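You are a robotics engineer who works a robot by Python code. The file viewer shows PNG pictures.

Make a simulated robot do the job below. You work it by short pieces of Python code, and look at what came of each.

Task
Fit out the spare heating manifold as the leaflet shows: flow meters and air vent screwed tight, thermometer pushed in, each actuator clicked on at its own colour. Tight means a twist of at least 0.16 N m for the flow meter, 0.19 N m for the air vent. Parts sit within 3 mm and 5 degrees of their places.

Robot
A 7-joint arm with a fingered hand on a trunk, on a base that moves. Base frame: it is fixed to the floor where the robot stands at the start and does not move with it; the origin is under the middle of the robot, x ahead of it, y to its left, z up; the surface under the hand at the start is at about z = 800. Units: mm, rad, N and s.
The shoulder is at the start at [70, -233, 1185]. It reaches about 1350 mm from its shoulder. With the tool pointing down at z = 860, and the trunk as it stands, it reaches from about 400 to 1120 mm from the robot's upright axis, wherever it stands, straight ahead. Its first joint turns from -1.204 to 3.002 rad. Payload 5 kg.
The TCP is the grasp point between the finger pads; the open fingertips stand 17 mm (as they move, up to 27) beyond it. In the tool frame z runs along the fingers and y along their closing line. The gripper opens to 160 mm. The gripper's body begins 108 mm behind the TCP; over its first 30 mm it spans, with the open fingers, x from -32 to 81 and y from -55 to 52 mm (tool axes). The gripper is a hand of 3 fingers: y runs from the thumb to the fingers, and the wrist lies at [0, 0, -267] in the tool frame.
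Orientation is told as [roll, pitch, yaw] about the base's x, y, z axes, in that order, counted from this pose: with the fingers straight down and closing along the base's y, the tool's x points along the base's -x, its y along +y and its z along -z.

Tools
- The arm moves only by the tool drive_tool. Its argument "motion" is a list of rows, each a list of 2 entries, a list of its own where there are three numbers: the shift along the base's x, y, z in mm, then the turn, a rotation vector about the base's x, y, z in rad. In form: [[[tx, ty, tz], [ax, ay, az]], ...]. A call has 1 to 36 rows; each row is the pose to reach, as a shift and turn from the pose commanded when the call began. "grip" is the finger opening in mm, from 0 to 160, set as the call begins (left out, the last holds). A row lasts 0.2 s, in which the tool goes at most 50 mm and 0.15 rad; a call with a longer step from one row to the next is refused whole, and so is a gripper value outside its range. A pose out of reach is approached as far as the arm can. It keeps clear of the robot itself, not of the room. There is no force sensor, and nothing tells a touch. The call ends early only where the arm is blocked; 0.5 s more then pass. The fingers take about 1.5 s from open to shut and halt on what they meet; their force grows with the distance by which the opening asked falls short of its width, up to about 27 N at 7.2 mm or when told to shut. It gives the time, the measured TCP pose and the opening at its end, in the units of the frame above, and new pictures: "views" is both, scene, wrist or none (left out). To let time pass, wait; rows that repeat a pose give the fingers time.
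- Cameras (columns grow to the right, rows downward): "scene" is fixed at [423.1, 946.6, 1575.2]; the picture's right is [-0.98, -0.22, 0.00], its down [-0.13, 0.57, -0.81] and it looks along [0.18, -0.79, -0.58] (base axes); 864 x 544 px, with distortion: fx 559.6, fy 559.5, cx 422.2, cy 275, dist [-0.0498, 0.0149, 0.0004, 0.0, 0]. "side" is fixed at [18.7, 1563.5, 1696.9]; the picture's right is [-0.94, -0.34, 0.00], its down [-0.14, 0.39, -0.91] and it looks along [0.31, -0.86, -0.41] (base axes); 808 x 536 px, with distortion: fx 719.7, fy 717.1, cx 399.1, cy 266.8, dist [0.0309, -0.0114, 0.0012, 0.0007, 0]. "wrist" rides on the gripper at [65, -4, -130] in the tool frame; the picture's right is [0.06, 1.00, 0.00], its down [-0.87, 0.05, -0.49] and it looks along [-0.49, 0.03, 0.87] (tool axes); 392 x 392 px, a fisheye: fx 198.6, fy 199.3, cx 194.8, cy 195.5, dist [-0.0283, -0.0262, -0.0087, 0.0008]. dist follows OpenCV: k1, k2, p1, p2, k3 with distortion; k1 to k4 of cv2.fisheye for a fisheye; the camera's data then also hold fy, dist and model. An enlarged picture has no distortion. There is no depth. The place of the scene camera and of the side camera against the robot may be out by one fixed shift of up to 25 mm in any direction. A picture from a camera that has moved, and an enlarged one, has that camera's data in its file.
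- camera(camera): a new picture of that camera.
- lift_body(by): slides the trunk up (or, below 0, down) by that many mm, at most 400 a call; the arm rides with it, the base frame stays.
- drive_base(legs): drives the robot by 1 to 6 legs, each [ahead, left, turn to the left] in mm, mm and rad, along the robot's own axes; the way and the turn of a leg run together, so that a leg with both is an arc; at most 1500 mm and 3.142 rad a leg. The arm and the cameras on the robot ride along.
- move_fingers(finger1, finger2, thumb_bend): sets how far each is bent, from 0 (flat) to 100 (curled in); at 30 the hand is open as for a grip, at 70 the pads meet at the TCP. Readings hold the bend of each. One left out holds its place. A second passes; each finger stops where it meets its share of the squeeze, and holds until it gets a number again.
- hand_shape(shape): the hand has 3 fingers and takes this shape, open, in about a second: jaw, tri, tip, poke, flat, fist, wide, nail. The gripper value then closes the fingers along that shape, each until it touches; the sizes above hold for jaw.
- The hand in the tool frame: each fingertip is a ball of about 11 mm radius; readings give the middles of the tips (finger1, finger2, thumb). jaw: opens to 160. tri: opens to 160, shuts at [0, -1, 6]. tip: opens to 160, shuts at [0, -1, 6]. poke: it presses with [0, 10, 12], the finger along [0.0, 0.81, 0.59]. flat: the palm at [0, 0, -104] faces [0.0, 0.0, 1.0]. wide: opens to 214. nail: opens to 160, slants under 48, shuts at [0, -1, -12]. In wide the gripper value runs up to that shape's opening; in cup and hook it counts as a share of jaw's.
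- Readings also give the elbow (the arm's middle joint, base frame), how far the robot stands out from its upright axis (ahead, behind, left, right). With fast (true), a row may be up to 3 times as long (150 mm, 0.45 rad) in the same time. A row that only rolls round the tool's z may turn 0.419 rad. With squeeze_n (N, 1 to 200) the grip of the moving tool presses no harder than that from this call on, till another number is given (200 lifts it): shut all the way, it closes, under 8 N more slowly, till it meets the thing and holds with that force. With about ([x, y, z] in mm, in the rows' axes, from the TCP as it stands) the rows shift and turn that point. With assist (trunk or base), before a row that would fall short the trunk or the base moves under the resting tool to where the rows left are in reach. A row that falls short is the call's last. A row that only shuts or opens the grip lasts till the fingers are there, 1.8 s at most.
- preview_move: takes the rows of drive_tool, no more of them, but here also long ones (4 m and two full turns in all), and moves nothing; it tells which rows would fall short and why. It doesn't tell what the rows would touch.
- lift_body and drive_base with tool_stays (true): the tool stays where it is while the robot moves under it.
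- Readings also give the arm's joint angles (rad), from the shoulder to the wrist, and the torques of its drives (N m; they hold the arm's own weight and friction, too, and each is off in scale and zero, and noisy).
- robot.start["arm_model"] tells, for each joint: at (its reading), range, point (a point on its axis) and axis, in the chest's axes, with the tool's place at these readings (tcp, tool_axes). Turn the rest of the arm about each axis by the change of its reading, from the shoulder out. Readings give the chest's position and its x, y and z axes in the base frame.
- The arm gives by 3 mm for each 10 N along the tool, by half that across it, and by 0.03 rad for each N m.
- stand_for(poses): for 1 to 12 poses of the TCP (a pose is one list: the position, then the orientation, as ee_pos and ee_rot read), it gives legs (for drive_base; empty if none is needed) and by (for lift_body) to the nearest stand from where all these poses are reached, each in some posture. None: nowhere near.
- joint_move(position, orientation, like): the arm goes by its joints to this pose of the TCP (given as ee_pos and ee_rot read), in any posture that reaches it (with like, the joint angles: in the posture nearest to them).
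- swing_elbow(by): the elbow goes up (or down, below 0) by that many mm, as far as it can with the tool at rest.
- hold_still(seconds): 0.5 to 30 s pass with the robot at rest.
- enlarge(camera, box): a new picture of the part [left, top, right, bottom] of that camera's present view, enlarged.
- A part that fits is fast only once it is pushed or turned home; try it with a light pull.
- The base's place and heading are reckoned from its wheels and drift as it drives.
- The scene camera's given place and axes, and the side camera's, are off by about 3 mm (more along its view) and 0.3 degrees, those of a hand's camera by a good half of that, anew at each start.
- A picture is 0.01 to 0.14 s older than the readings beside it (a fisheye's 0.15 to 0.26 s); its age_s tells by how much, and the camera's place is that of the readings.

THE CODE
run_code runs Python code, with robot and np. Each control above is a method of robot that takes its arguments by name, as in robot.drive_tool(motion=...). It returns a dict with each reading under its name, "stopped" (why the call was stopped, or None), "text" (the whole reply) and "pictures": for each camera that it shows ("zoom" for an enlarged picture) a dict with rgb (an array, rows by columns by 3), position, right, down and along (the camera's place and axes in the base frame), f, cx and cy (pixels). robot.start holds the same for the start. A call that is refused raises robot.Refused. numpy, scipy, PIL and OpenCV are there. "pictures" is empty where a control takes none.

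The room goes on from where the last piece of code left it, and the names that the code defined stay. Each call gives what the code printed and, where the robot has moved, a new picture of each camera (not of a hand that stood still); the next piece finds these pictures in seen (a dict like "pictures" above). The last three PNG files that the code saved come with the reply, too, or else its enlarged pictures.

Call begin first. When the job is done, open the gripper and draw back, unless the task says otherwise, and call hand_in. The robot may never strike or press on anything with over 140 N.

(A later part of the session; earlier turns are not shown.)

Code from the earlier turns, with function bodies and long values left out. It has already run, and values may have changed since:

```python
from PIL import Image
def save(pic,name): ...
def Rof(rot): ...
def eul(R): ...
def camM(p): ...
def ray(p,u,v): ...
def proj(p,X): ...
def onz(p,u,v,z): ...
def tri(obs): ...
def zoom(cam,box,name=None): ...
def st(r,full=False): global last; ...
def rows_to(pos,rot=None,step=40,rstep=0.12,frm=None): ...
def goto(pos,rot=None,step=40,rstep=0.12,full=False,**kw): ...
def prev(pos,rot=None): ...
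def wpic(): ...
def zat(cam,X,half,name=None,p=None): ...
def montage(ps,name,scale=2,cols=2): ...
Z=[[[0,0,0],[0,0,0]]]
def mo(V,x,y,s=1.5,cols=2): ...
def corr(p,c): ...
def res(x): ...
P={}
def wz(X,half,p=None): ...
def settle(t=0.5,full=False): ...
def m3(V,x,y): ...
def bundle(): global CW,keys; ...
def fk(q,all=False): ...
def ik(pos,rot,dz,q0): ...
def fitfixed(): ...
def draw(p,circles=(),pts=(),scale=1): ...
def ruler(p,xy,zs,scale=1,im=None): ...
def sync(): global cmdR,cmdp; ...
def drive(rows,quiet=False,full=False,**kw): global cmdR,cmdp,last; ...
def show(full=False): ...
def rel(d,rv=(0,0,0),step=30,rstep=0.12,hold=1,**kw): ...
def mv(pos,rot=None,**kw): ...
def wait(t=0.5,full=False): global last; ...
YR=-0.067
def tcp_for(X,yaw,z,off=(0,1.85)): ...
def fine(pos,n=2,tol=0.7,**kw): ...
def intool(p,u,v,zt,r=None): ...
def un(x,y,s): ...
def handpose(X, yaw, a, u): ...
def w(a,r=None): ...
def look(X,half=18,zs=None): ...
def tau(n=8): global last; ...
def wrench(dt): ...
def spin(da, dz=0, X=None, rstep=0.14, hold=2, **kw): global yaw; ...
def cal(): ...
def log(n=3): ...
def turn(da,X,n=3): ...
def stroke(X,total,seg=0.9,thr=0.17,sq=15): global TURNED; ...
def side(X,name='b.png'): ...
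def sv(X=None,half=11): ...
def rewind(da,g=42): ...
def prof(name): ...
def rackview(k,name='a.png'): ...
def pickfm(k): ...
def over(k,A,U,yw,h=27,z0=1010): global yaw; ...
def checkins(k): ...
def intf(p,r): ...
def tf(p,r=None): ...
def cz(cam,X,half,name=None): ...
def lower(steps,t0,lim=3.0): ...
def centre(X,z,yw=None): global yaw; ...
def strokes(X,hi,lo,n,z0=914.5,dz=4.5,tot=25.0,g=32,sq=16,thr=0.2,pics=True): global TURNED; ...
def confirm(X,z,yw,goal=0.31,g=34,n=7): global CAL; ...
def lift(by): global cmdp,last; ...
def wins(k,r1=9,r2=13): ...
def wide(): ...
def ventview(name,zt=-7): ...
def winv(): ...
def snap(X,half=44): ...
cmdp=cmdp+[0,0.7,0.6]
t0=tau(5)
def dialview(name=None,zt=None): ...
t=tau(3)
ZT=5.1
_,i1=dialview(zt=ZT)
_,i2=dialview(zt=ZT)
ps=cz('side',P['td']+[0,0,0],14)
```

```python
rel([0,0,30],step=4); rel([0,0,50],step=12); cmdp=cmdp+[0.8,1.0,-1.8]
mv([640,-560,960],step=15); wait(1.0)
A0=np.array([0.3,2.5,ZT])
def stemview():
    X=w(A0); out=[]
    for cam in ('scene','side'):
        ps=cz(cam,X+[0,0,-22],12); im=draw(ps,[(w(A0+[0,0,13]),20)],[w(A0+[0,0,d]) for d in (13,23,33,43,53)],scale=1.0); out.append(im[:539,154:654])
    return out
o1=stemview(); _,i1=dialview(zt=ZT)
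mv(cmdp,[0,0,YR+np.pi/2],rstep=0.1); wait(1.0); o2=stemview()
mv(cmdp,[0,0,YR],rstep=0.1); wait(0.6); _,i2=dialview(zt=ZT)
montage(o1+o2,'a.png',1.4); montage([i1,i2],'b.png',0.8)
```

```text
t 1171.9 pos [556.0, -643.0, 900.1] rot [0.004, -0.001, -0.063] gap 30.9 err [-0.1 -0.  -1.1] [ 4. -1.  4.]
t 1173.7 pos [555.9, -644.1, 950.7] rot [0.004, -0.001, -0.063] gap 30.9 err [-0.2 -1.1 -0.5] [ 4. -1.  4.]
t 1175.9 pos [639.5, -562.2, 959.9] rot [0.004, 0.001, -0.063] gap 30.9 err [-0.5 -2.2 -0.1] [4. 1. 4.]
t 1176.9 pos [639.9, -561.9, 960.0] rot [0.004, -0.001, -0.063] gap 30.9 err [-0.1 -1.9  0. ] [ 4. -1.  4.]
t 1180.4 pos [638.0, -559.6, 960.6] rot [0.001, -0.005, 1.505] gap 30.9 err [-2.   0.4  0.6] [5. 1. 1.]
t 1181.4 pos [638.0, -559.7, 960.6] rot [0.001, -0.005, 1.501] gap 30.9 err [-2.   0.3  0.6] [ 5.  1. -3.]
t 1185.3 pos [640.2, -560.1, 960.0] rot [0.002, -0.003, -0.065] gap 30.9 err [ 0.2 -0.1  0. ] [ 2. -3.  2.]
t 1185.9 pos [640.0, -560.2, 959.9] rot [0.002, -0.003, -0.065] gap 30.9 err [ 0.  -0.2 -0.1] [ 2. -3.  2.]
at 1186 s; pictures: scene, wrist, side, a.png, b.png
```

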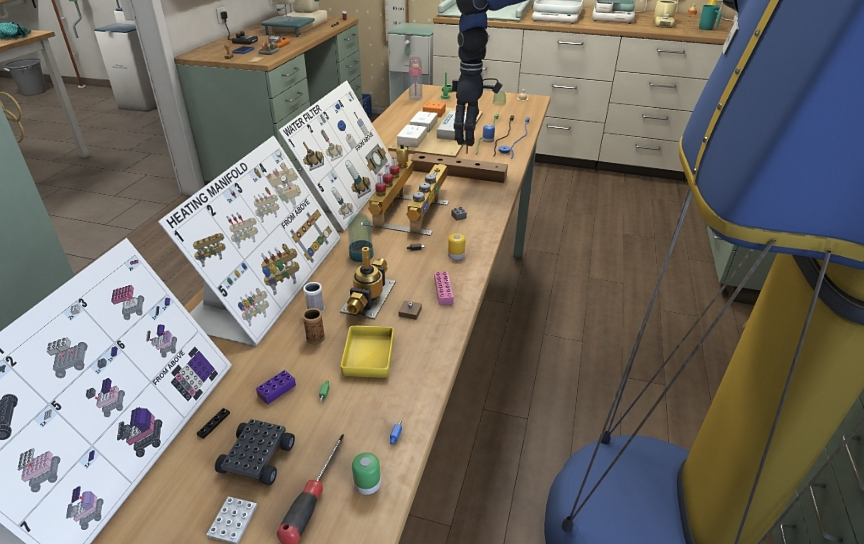

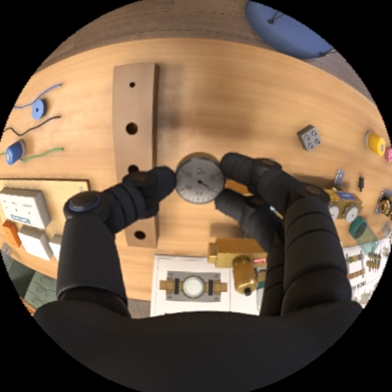

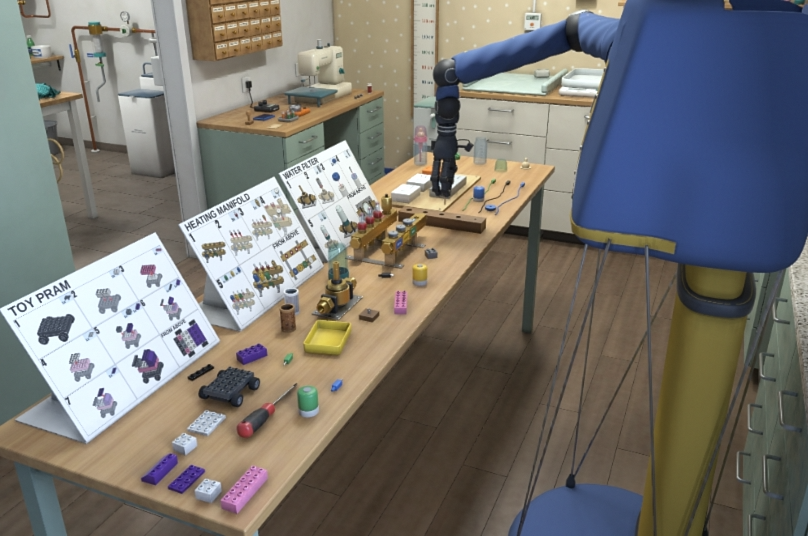

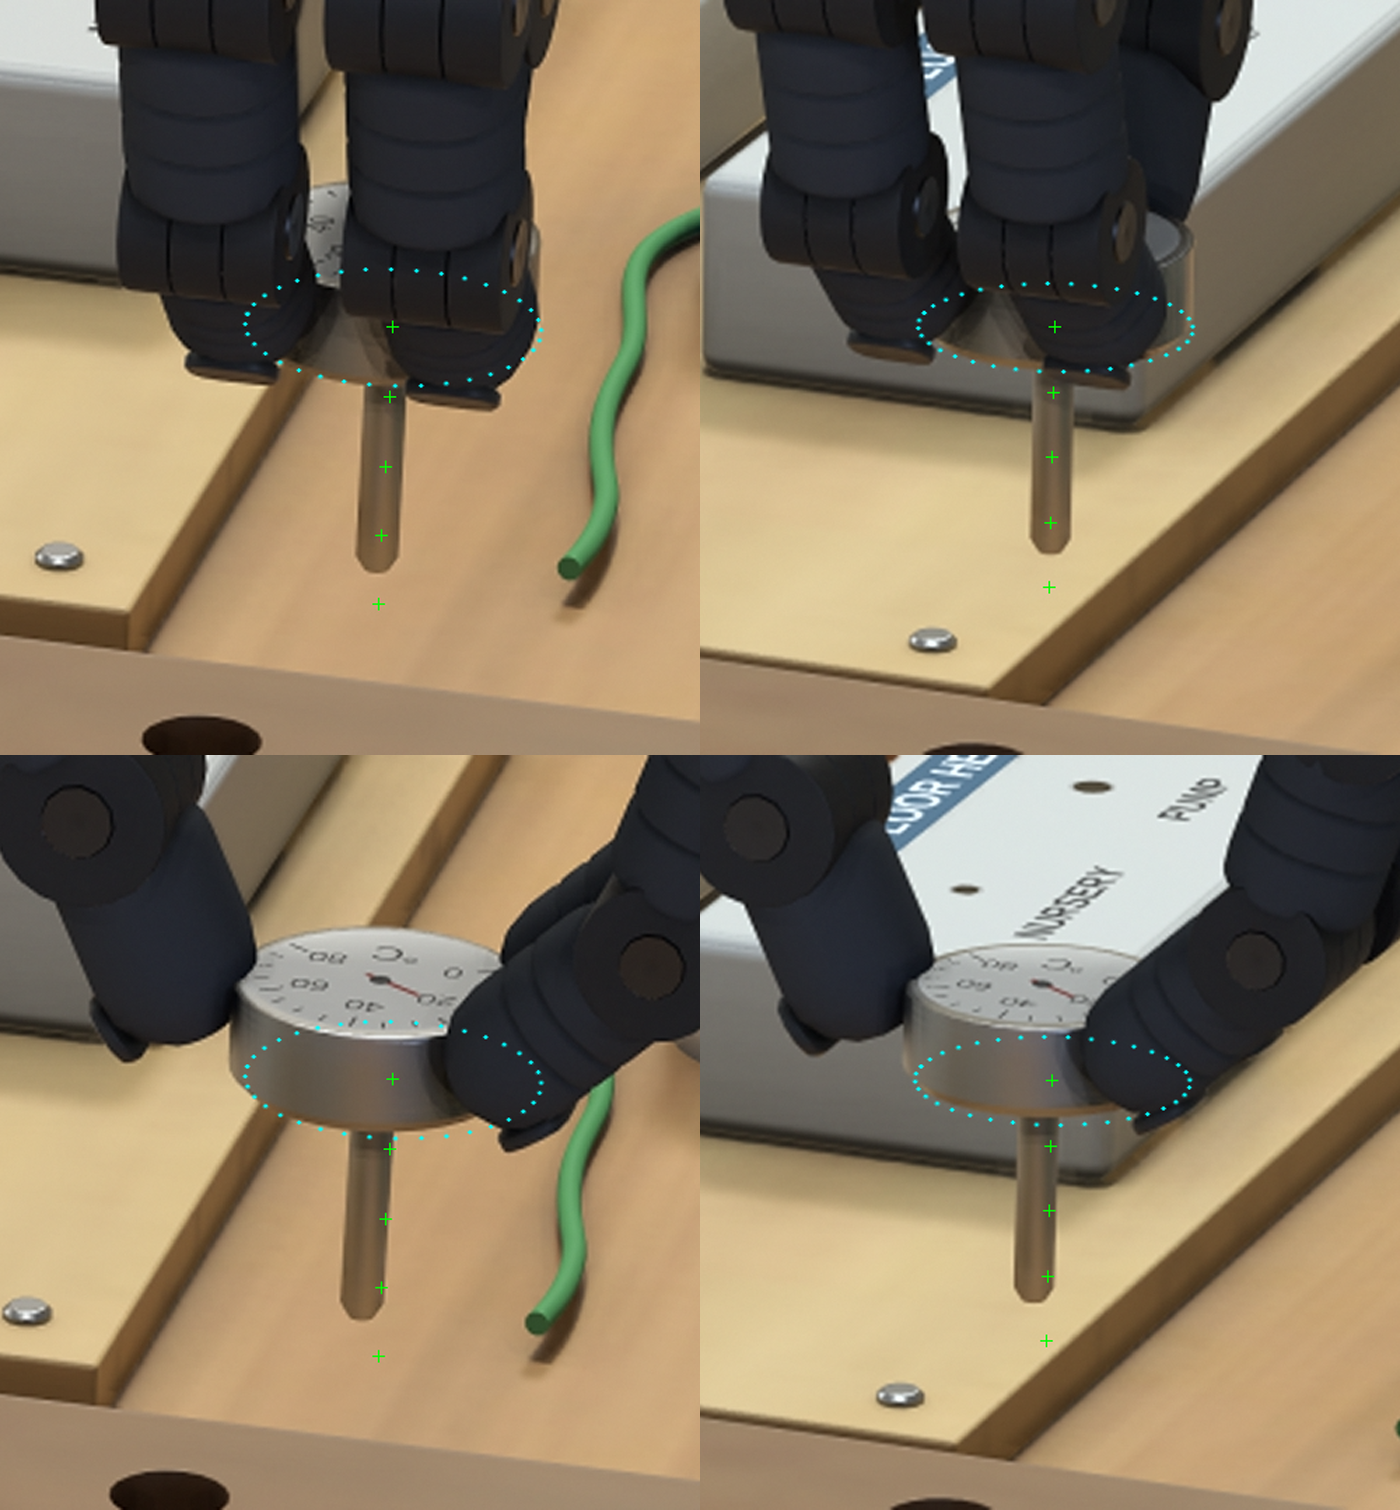

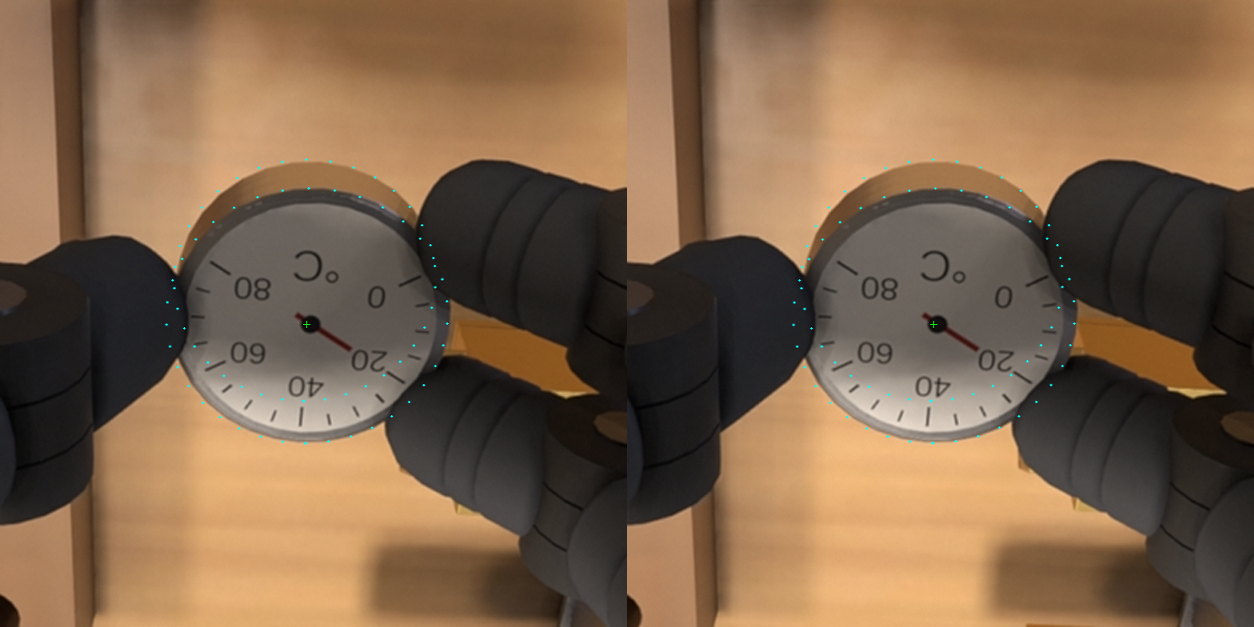

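```python
A=np.array([0.3,2.25,52.6]);U=np.array([0,-0.005,1.])
P['th']=np.array([711.8,-480.0,887.5]); YT=-0.068
T,E=handpose(P['th']+[0,0,4],YT,A,U); yaw=YT
mv([cmdp[0],cmdp[1],1000],step=15,quiet=True); mv([T[0],T[1],1000],E,step=15); wait(1.0)
pa=cz('wrist',P['th'],30); ia=draw(pa,[(P['th'],4.3),(P['th'],7.5)],scale=2)
mv(T+[0,0,6],step=10); wait(0.8); mv(T,step=3,hold=2); wait(0.8); fine(T); wait(0.8,True); print(w(A))
def thview():
    out=[]
    for cam in ('scene','side'):
        ps=cz(cam,P['th']+[0,0,8],9); im=draw(ps,[(P['th'],7.5)],[P['th']+[0,0,d] for d in (0,10,20)],scale=1.0); out.append(im[:539,204:604])
    montage(out,'b.png',1.8)
    pb=cz('wrist',P['th']+[0,0,20],60); return draw(pb,[(P['th'],7.5),(P['cg'],2),(w(A0),20)],[P['cg']],scale=2)
montage([ia,thview()],'a.png',1)
```

```text
t 1188.8 pos [712.2, -483.9, 998.6] rot [0.001, -0.001, -0.065] gap 30.9 err [ 0.3 -1.4 -1.4] [-4. -1.  3.]
t 1189.8 pos [711.9, -484.1, 998.9] rot [0.002, -0.003, -0.065] gap 30.9 err [-0.  -1.6 -1.1] [-3. -3.  3.]
t 1191.2 pos [711.7, -482.4, 949.8] rot [0.002, -0.001, -0.065] gap 30.9 err [-0.2  0.1 -0.3] [-3. -1.  3.]
t 1192.0 pos [711.7, -482.2, 950.3] rot [0.002, -0.003, -0.065] gap 30.9 err [-0.2  0.3  0.2] [-3. -3.  3.]
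t 1192.9 pos [711.2, -483.2, 944.7] rot [0.002, -0.003, -0.065] gap 30.9 err [-0.7 -0.7  0.6] [-3. -3.  3.]
t 1193.7 pos [711.0, -483.2, 944.6] rot [0.002, -0.003, -0.065] gap 30.9 err [-0.9 -0.7  0.5] [-3. -3.  3.]
t 1194.4 pos [711.6, -482.0, 943.7] rot [0.002, -0.003, -0.065] gap 30.9 err [-1.2 -0.1  0.1] [-3. -3.  3.]
t 1195.1 pos [711.6, -482.0, 943.7] rot [0.002, -0.003, -0.065] gap 30.9 err [-1.5  0.4 -0.3] [-3. -3.  3.]
t 1195.9 pos [711.6, -482.0, 943.7] rot [0.002, -0.003, -0.065] gap 30.9 err [-1.5  0.4 -0.3] [-3. -3.  3.]
   q [1.485, 1.07, -1.787, 1.731, -1.285, -0.094, 0.716] tau [36.26, 0.48, 18.16, 1.98, -0.29, -0.28, 0.06] 
   tips [[15.0, 25.7, 5.5], [-14.6, 25.4, 6.0], [-0.3, -27.6, 4.5]]
[ 711.61 -479.64  891.1 ]
at 1196 s; pictures: scene, wrist, side, b.png, a.png
```

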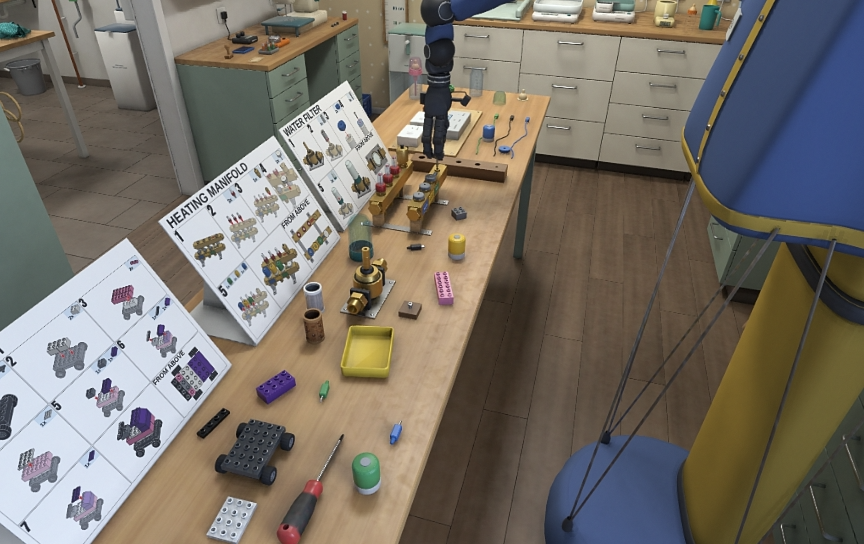

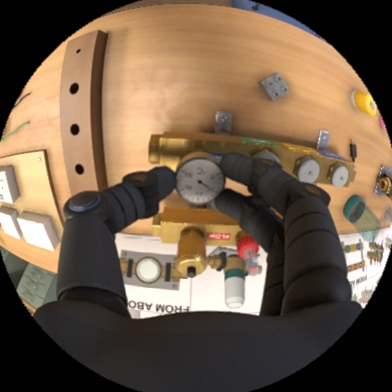

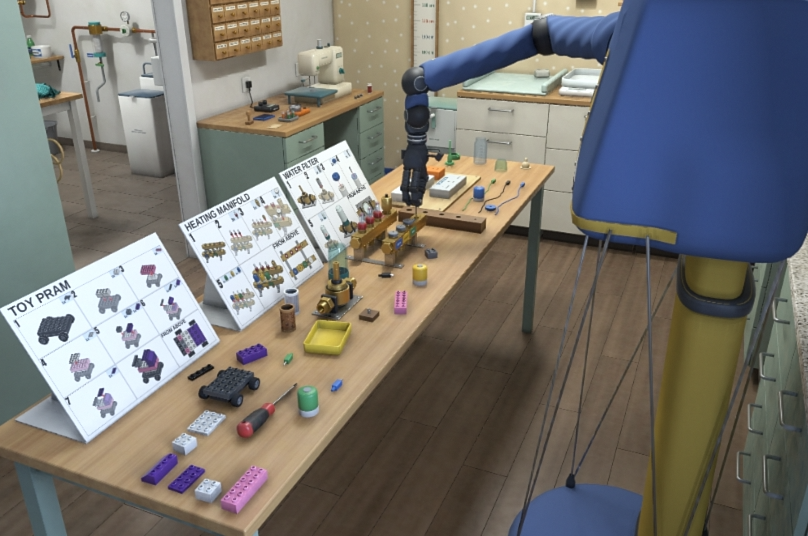

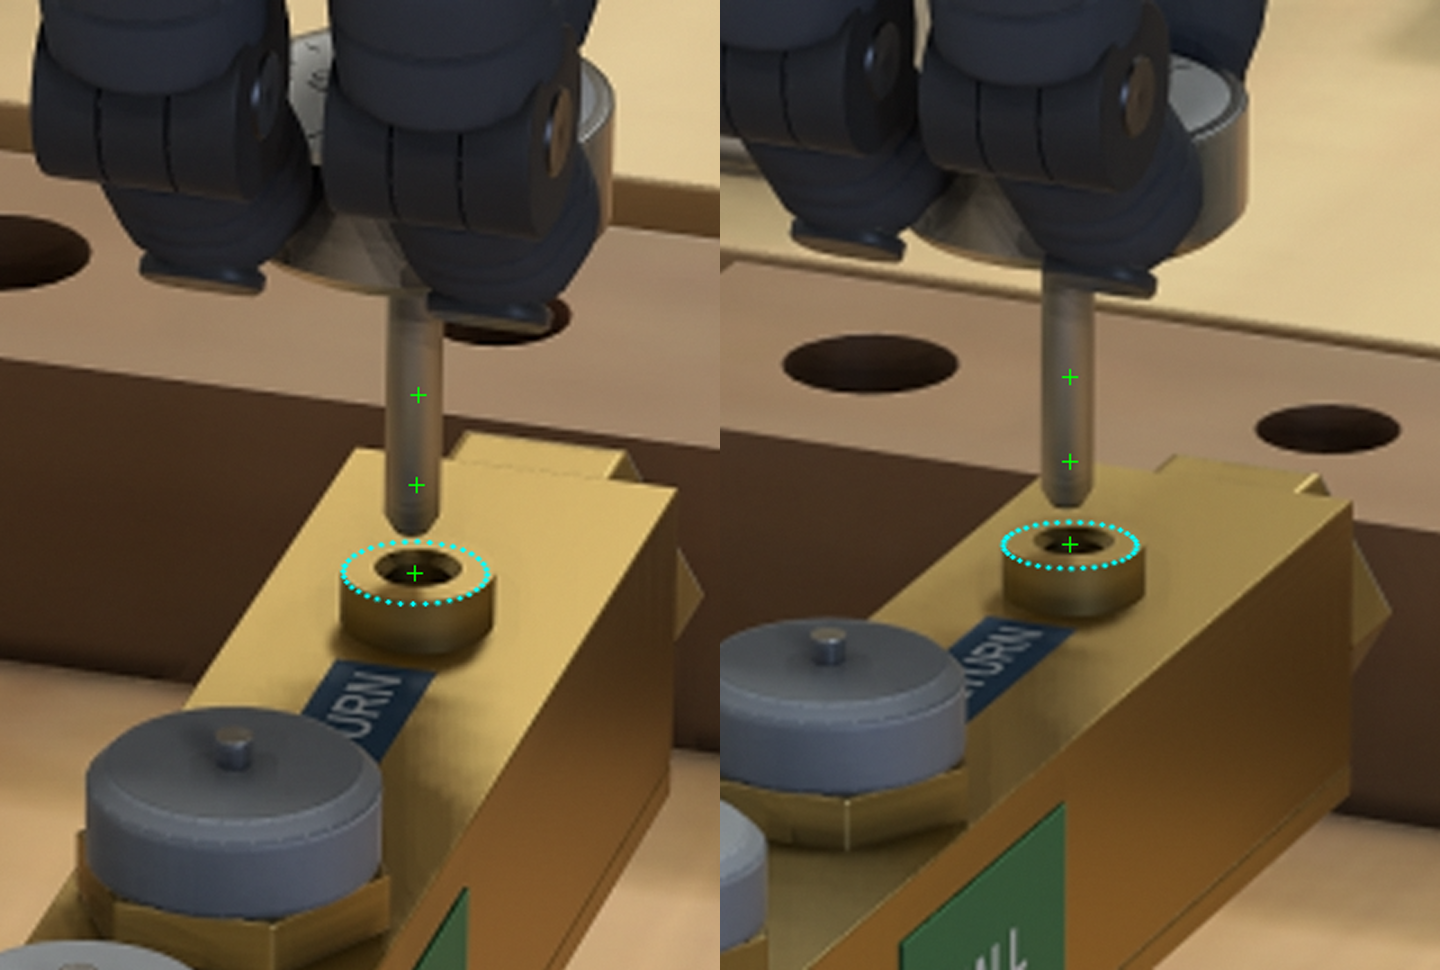

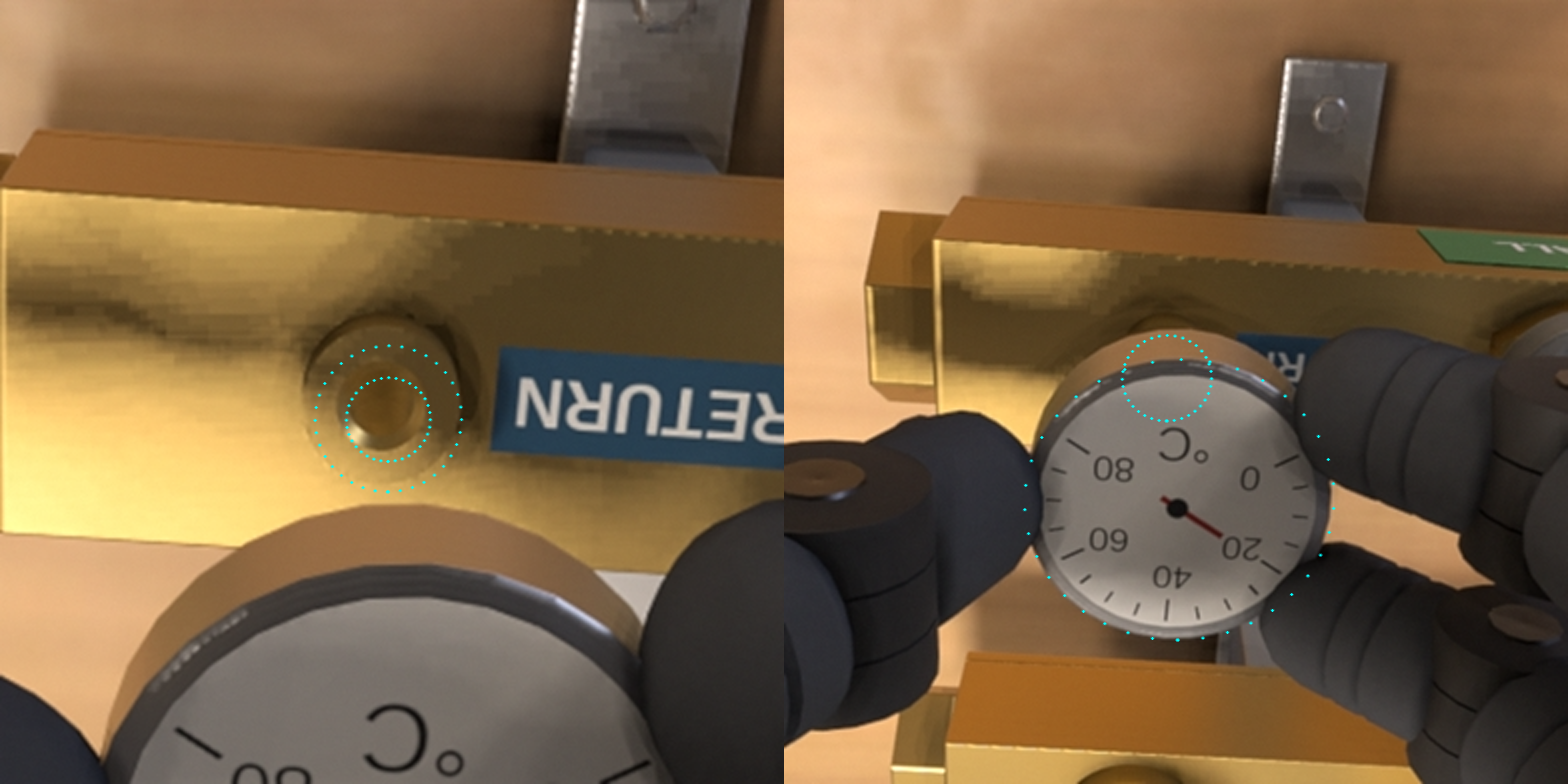

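```python
rel([-0.9,-0.5,-1.5],hold=3); t0=tau(5); print(w(A))
lower([3,3,4,4,4,4],t0,lim=3.0)
Image.fromarray(thview()).save('a.png')
```

```text
t 1196.8 pos [712.0, -484.0, 944.1] rot [0.002, -0.003, -0.065] gap 30.9 err [-0.2 -1.1  1.6] [-3. -3.  3.]
[ 712.01 -481.74  891.5 ]
[711.3, -484.2, 939.5] cmd z 939.5 F [-0.11 -0.22  0.26]
[712.2, -483.7, 936.6] cmd z 936.5 F [-0.22  0.   -0.12]
[711.4, -483.7, 932.0] cmd z 932.5 F [-0.13 -0.04 -0.04]
[712.6, -483.7, 929.6] cmd z 928.5 F [-0.76  0.18  0.65]
[711.2, -483.5, 925.8] cmd z 924.5 F [-0.81  0.51  3.14]
at 1211 s; pictures: scene, wrist, side, b.png, a.png
```

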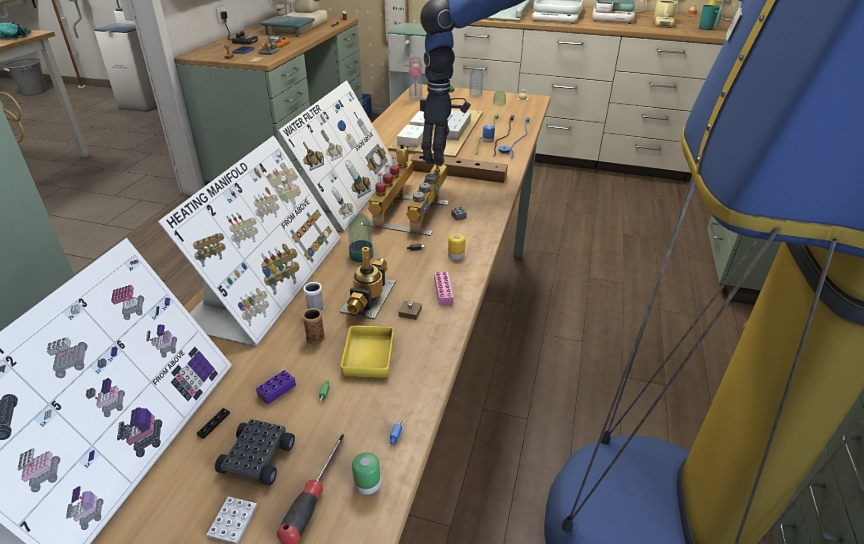

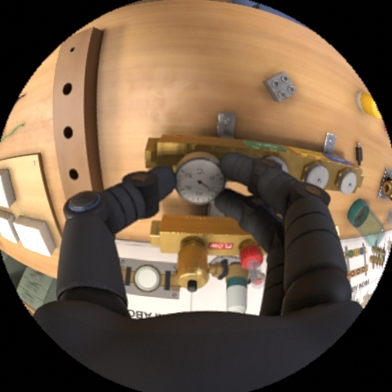

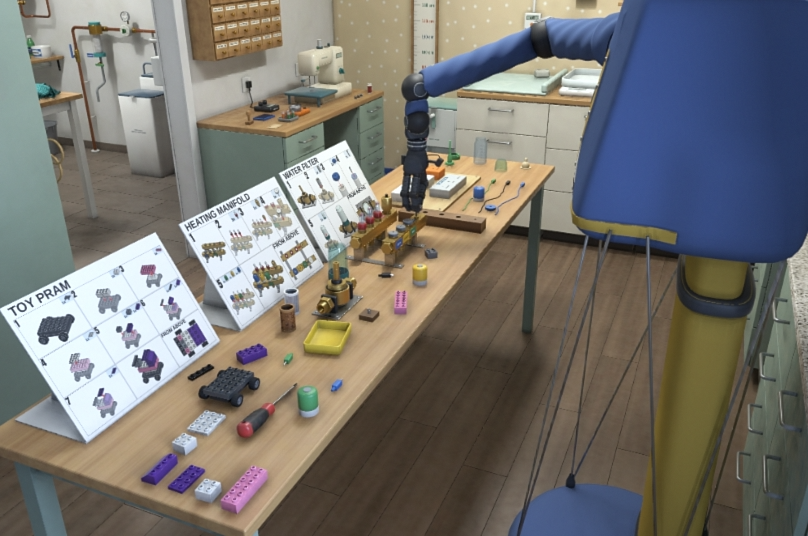

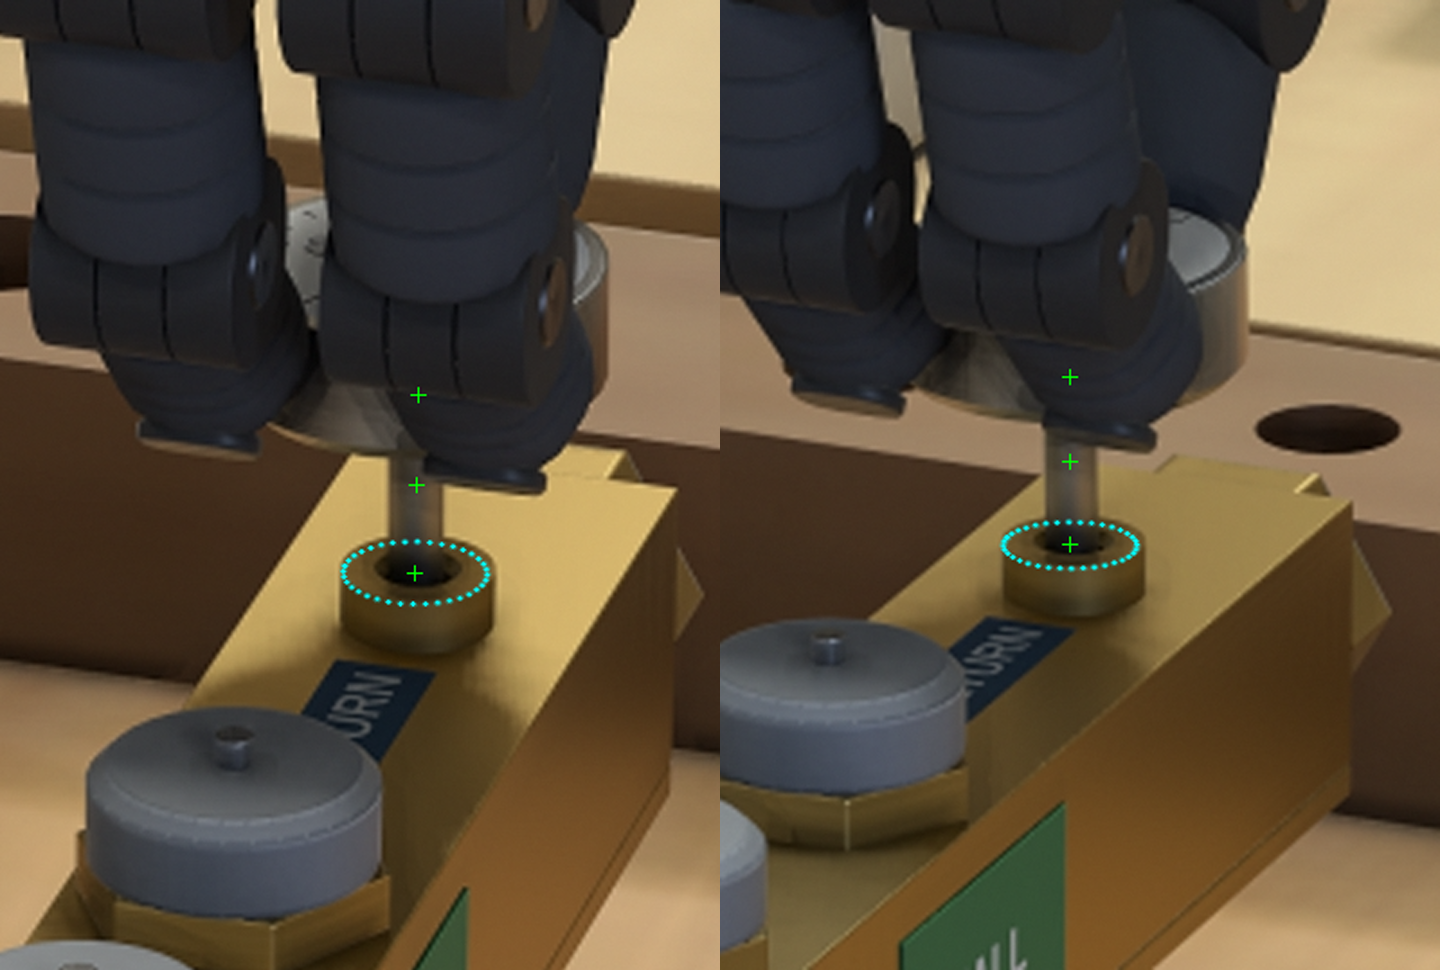

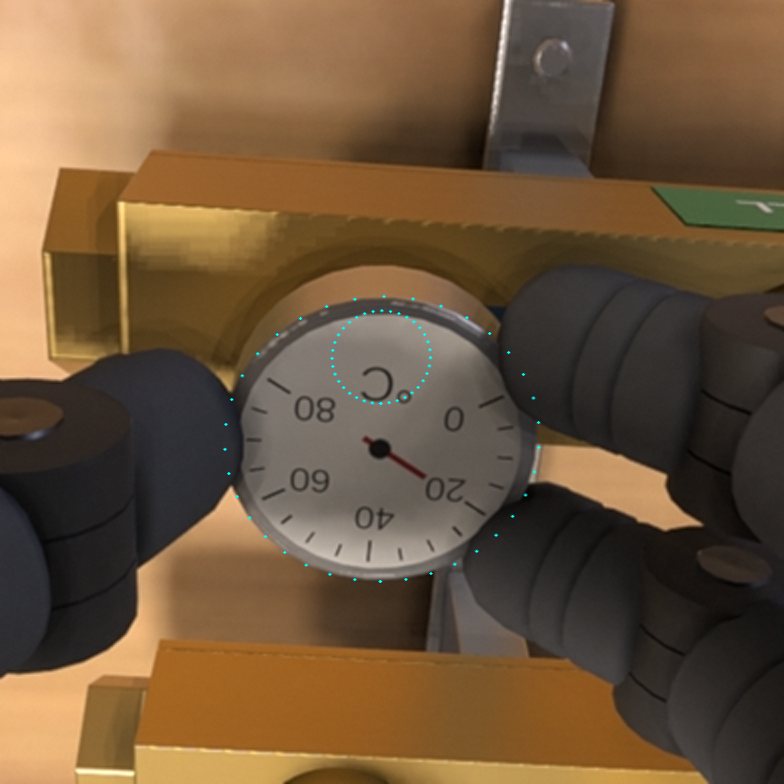

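```python
lower([3,3,3,3,3,2,2,2,1.5,1.5],t0,lim=12)
show(True)
Image.fromarray(thview()).save('a.png')
```

```text
[711.0, -482.8, 923.1] cmd z 921.5 F [-0.23 -0.52  1.07]
[711.6, -483.2, 920.8] cmd z 918.5 F [-0.65  0.3   2.34]
[712.1, -483.4, 918.3] cmd z 915.5 F [-1.07  0.53  5.79]
[712.5, -483.7, 915.0] cmd z 912.5 F [-1.38  0.4   5.39]
[711.7, -482.9, 912.6] cmd z 909.5 F [-1.37  0.34  5.85]
[711.4, -481.8, 910.0] cmd z 907.5 F [-2.63 -0.25  6.65]
[711.5, -483.5, 908.3] cmd z 905.5 F [-1.18 -0.63  6.28]
[711.7, -482.2, 905.9] cmd z 903.5 F [-1.02 -0.54  6.21]
[711.8, -482.7, 905.4] cmd z 902.0 F [-2.03  1.48  8.08]
[712.0, -483.7, 906.2] cmd z 900.5 F [-2.15  0.32 10.69]
t 1235.4 pos [712.0, -483.7, 906.2] rot [0.004, -0.003, -0.062] gap 31.9 err [-0.2 -0.8  5.7] [-1. -3.  6.]
   q [1.426, 1.054, -1.791, 1.691, -1.23, -0.117, 0.688] tau [30.43, 1.66, 14.09, 1.85, 0.28, -0.69, -0.06] 
   tips [[15.0, 25.7, 5.5], [-14.6, 25.4, 6.0], [-0.1, -25.8, 4.3]]
at 1235 s; pictures: scene, wrist, side, b.png, a.png
```

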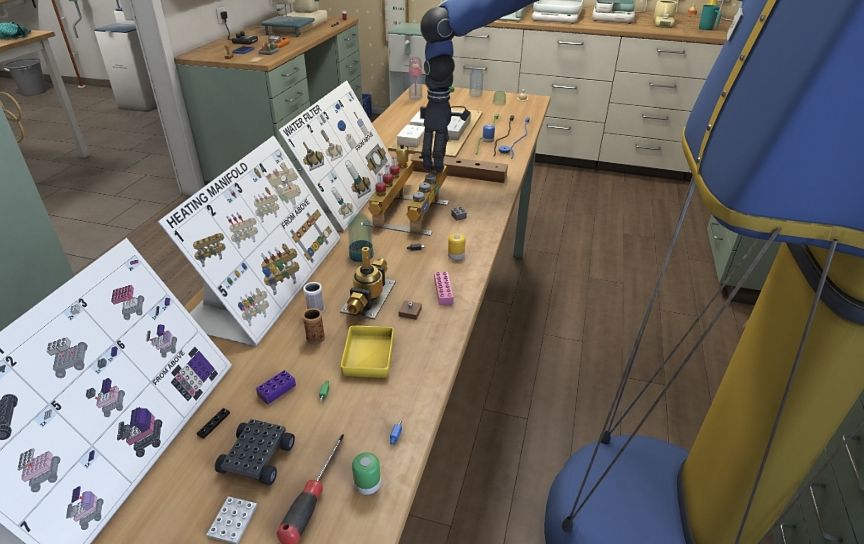

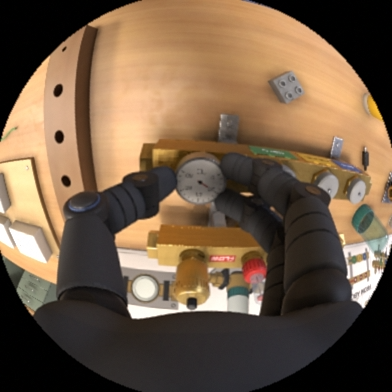

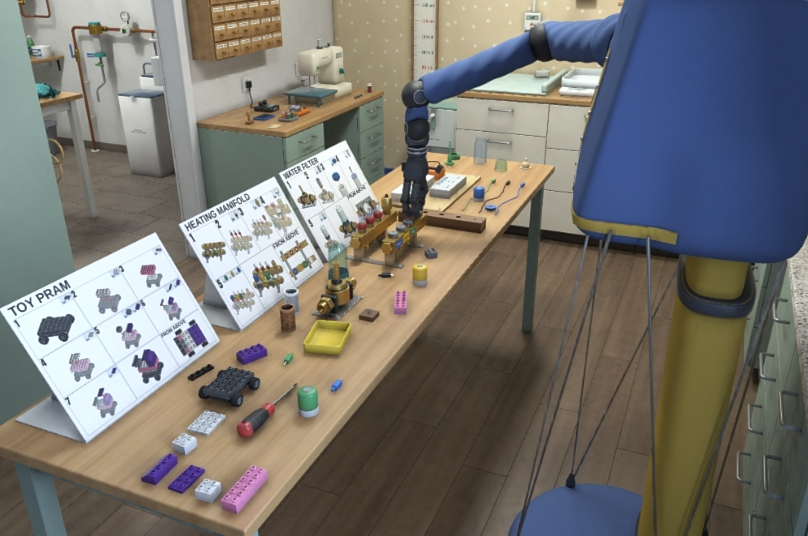

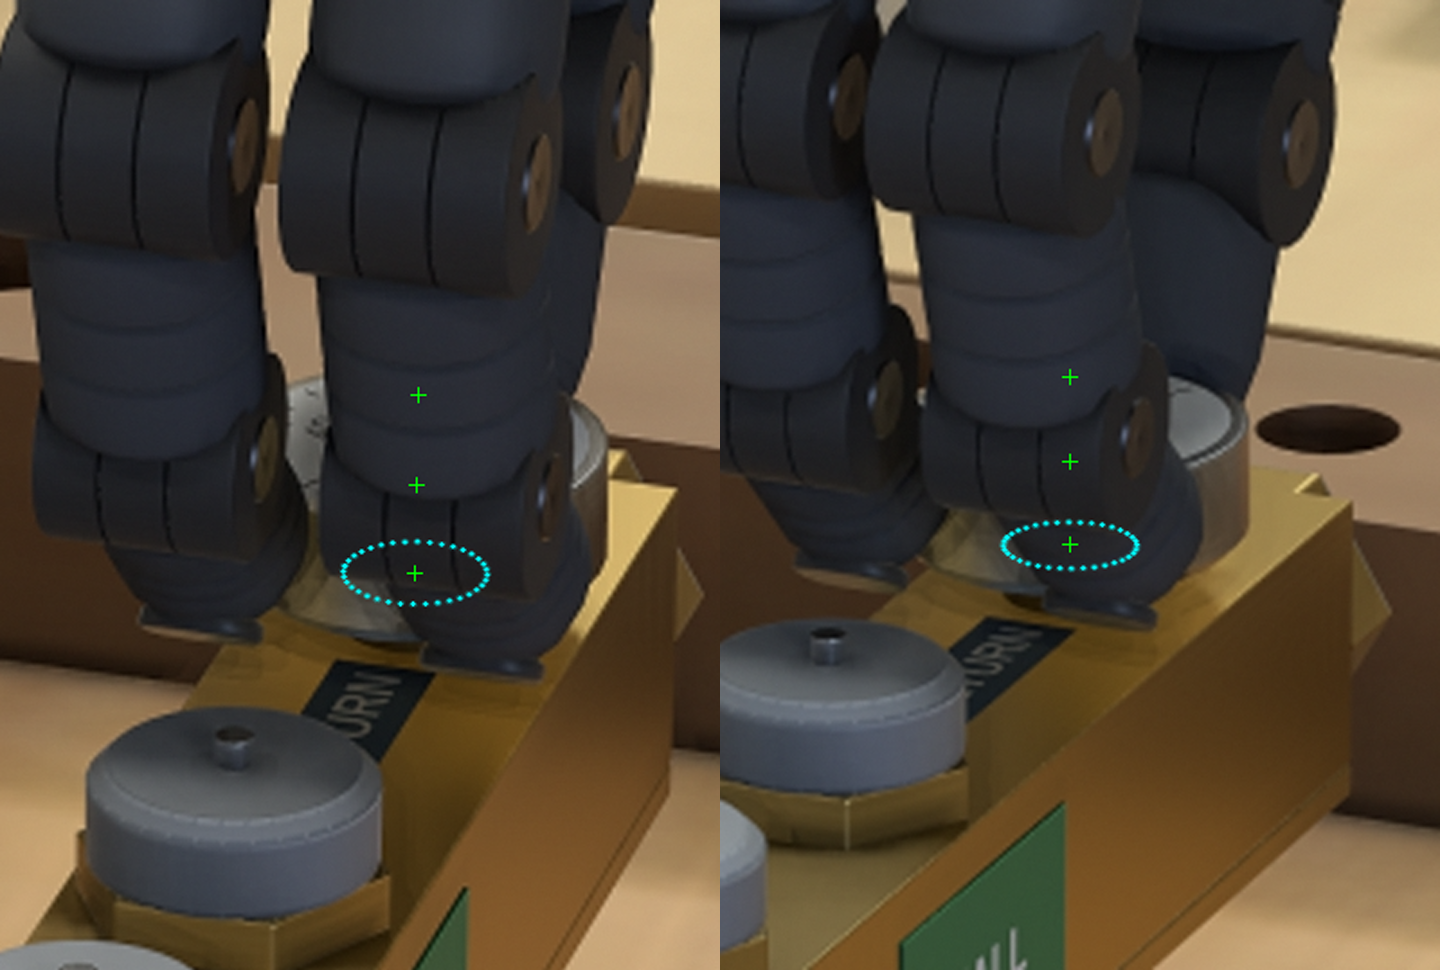

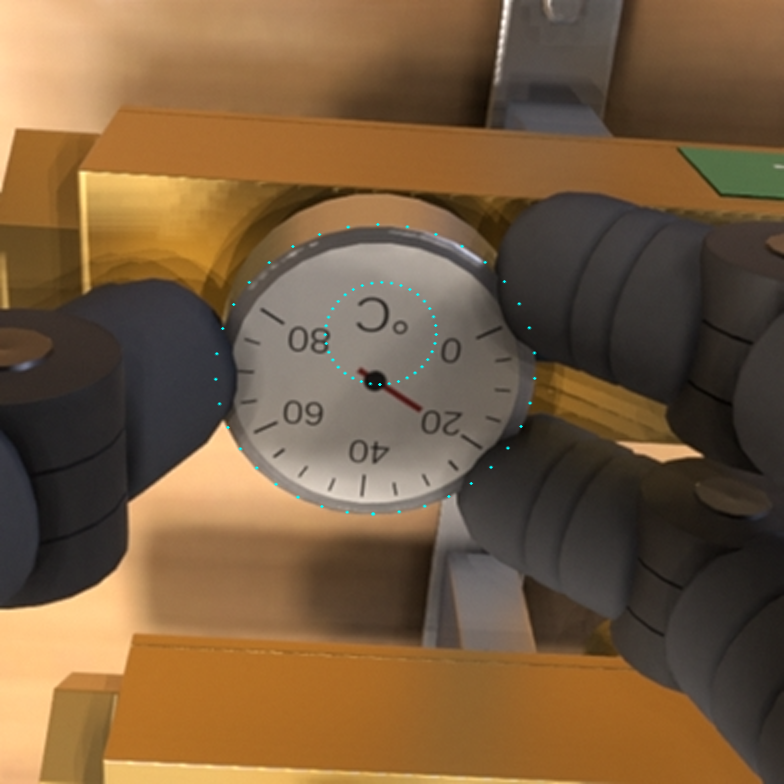

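```python
lower([1.5,1.5],t0,lim=16)
rel([0,0,907.5-cmdp[2]],step=3,hold=3); t=tau(4); print('light pull',wrench(t-t0))
rel([0,0,-1.5],hold=2)
drive(Z,grip=46); rel([0,0,30],step=8); rel([0,0,60],step=20); wait(0.8)
out=[]
for cam in ('scene','side'):
    ps=cz(cam,P['th']+[0,0,8],9); im=draw(ps,[(P['th']+[-0.3,-0.5,0.5],20),(P['th']+[-0.3,-0.5,13.5],20)],scale=1.0); out.append(im[:539,204:604])
montage(out,'b.png',1.8)
```

```text
[711.4, -482.7, 905.9] cmd z 899.0 F [-2.86  1.31 13.55]
[711.6, -483.2, 904.0] cmd z 897.5 F [-3.06  1.56 14.17]
t 1241.7 pos [711.8, -483.8, 907.4] rot [0.001, -0.002, -0.066] gap 31.6 err [-0.4 -0.9 -0.1] [-4. -2.  2.]
light pull [-2.17  0.63 -6.01]
t 1244.4 pos [711.8, -483.7, 907.2] rot [0.001, -0.004, -0.066] gap 31.3 err [-0.4 -0.8  1.2] [-4. -4.  2.]
t 1245.6 pos [713.2, -483.1, 905.5] rot [0.001, -0.004, -0.066] gap 44.8 err [ 1.  -0.2 -0.5] [-4. -4.  2.]
t 1246.8 pos [709.8, -483.1, 935.3] rot [0.002, -0.005, -0.066] gap 44.8 err [-2.4 -0.2 -0.7] [-3. -5.  2.]
t 1248.1 pos [711.7, -482.4, 996.6] rot [0.002, -0.003, -0.066] gap 44.8 err [-0.5  0.5  0.6] [-3. -3.  2.]
t 1248.9 pos [711.8, -482.4, 996.6] rot [0.002, -0.003, -0.066] gap 44.8 err [-0.4  0.5  0.6] [-3. -3.  2.]
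at 1249 s; pictures: scene, wrist, side, b.png
```

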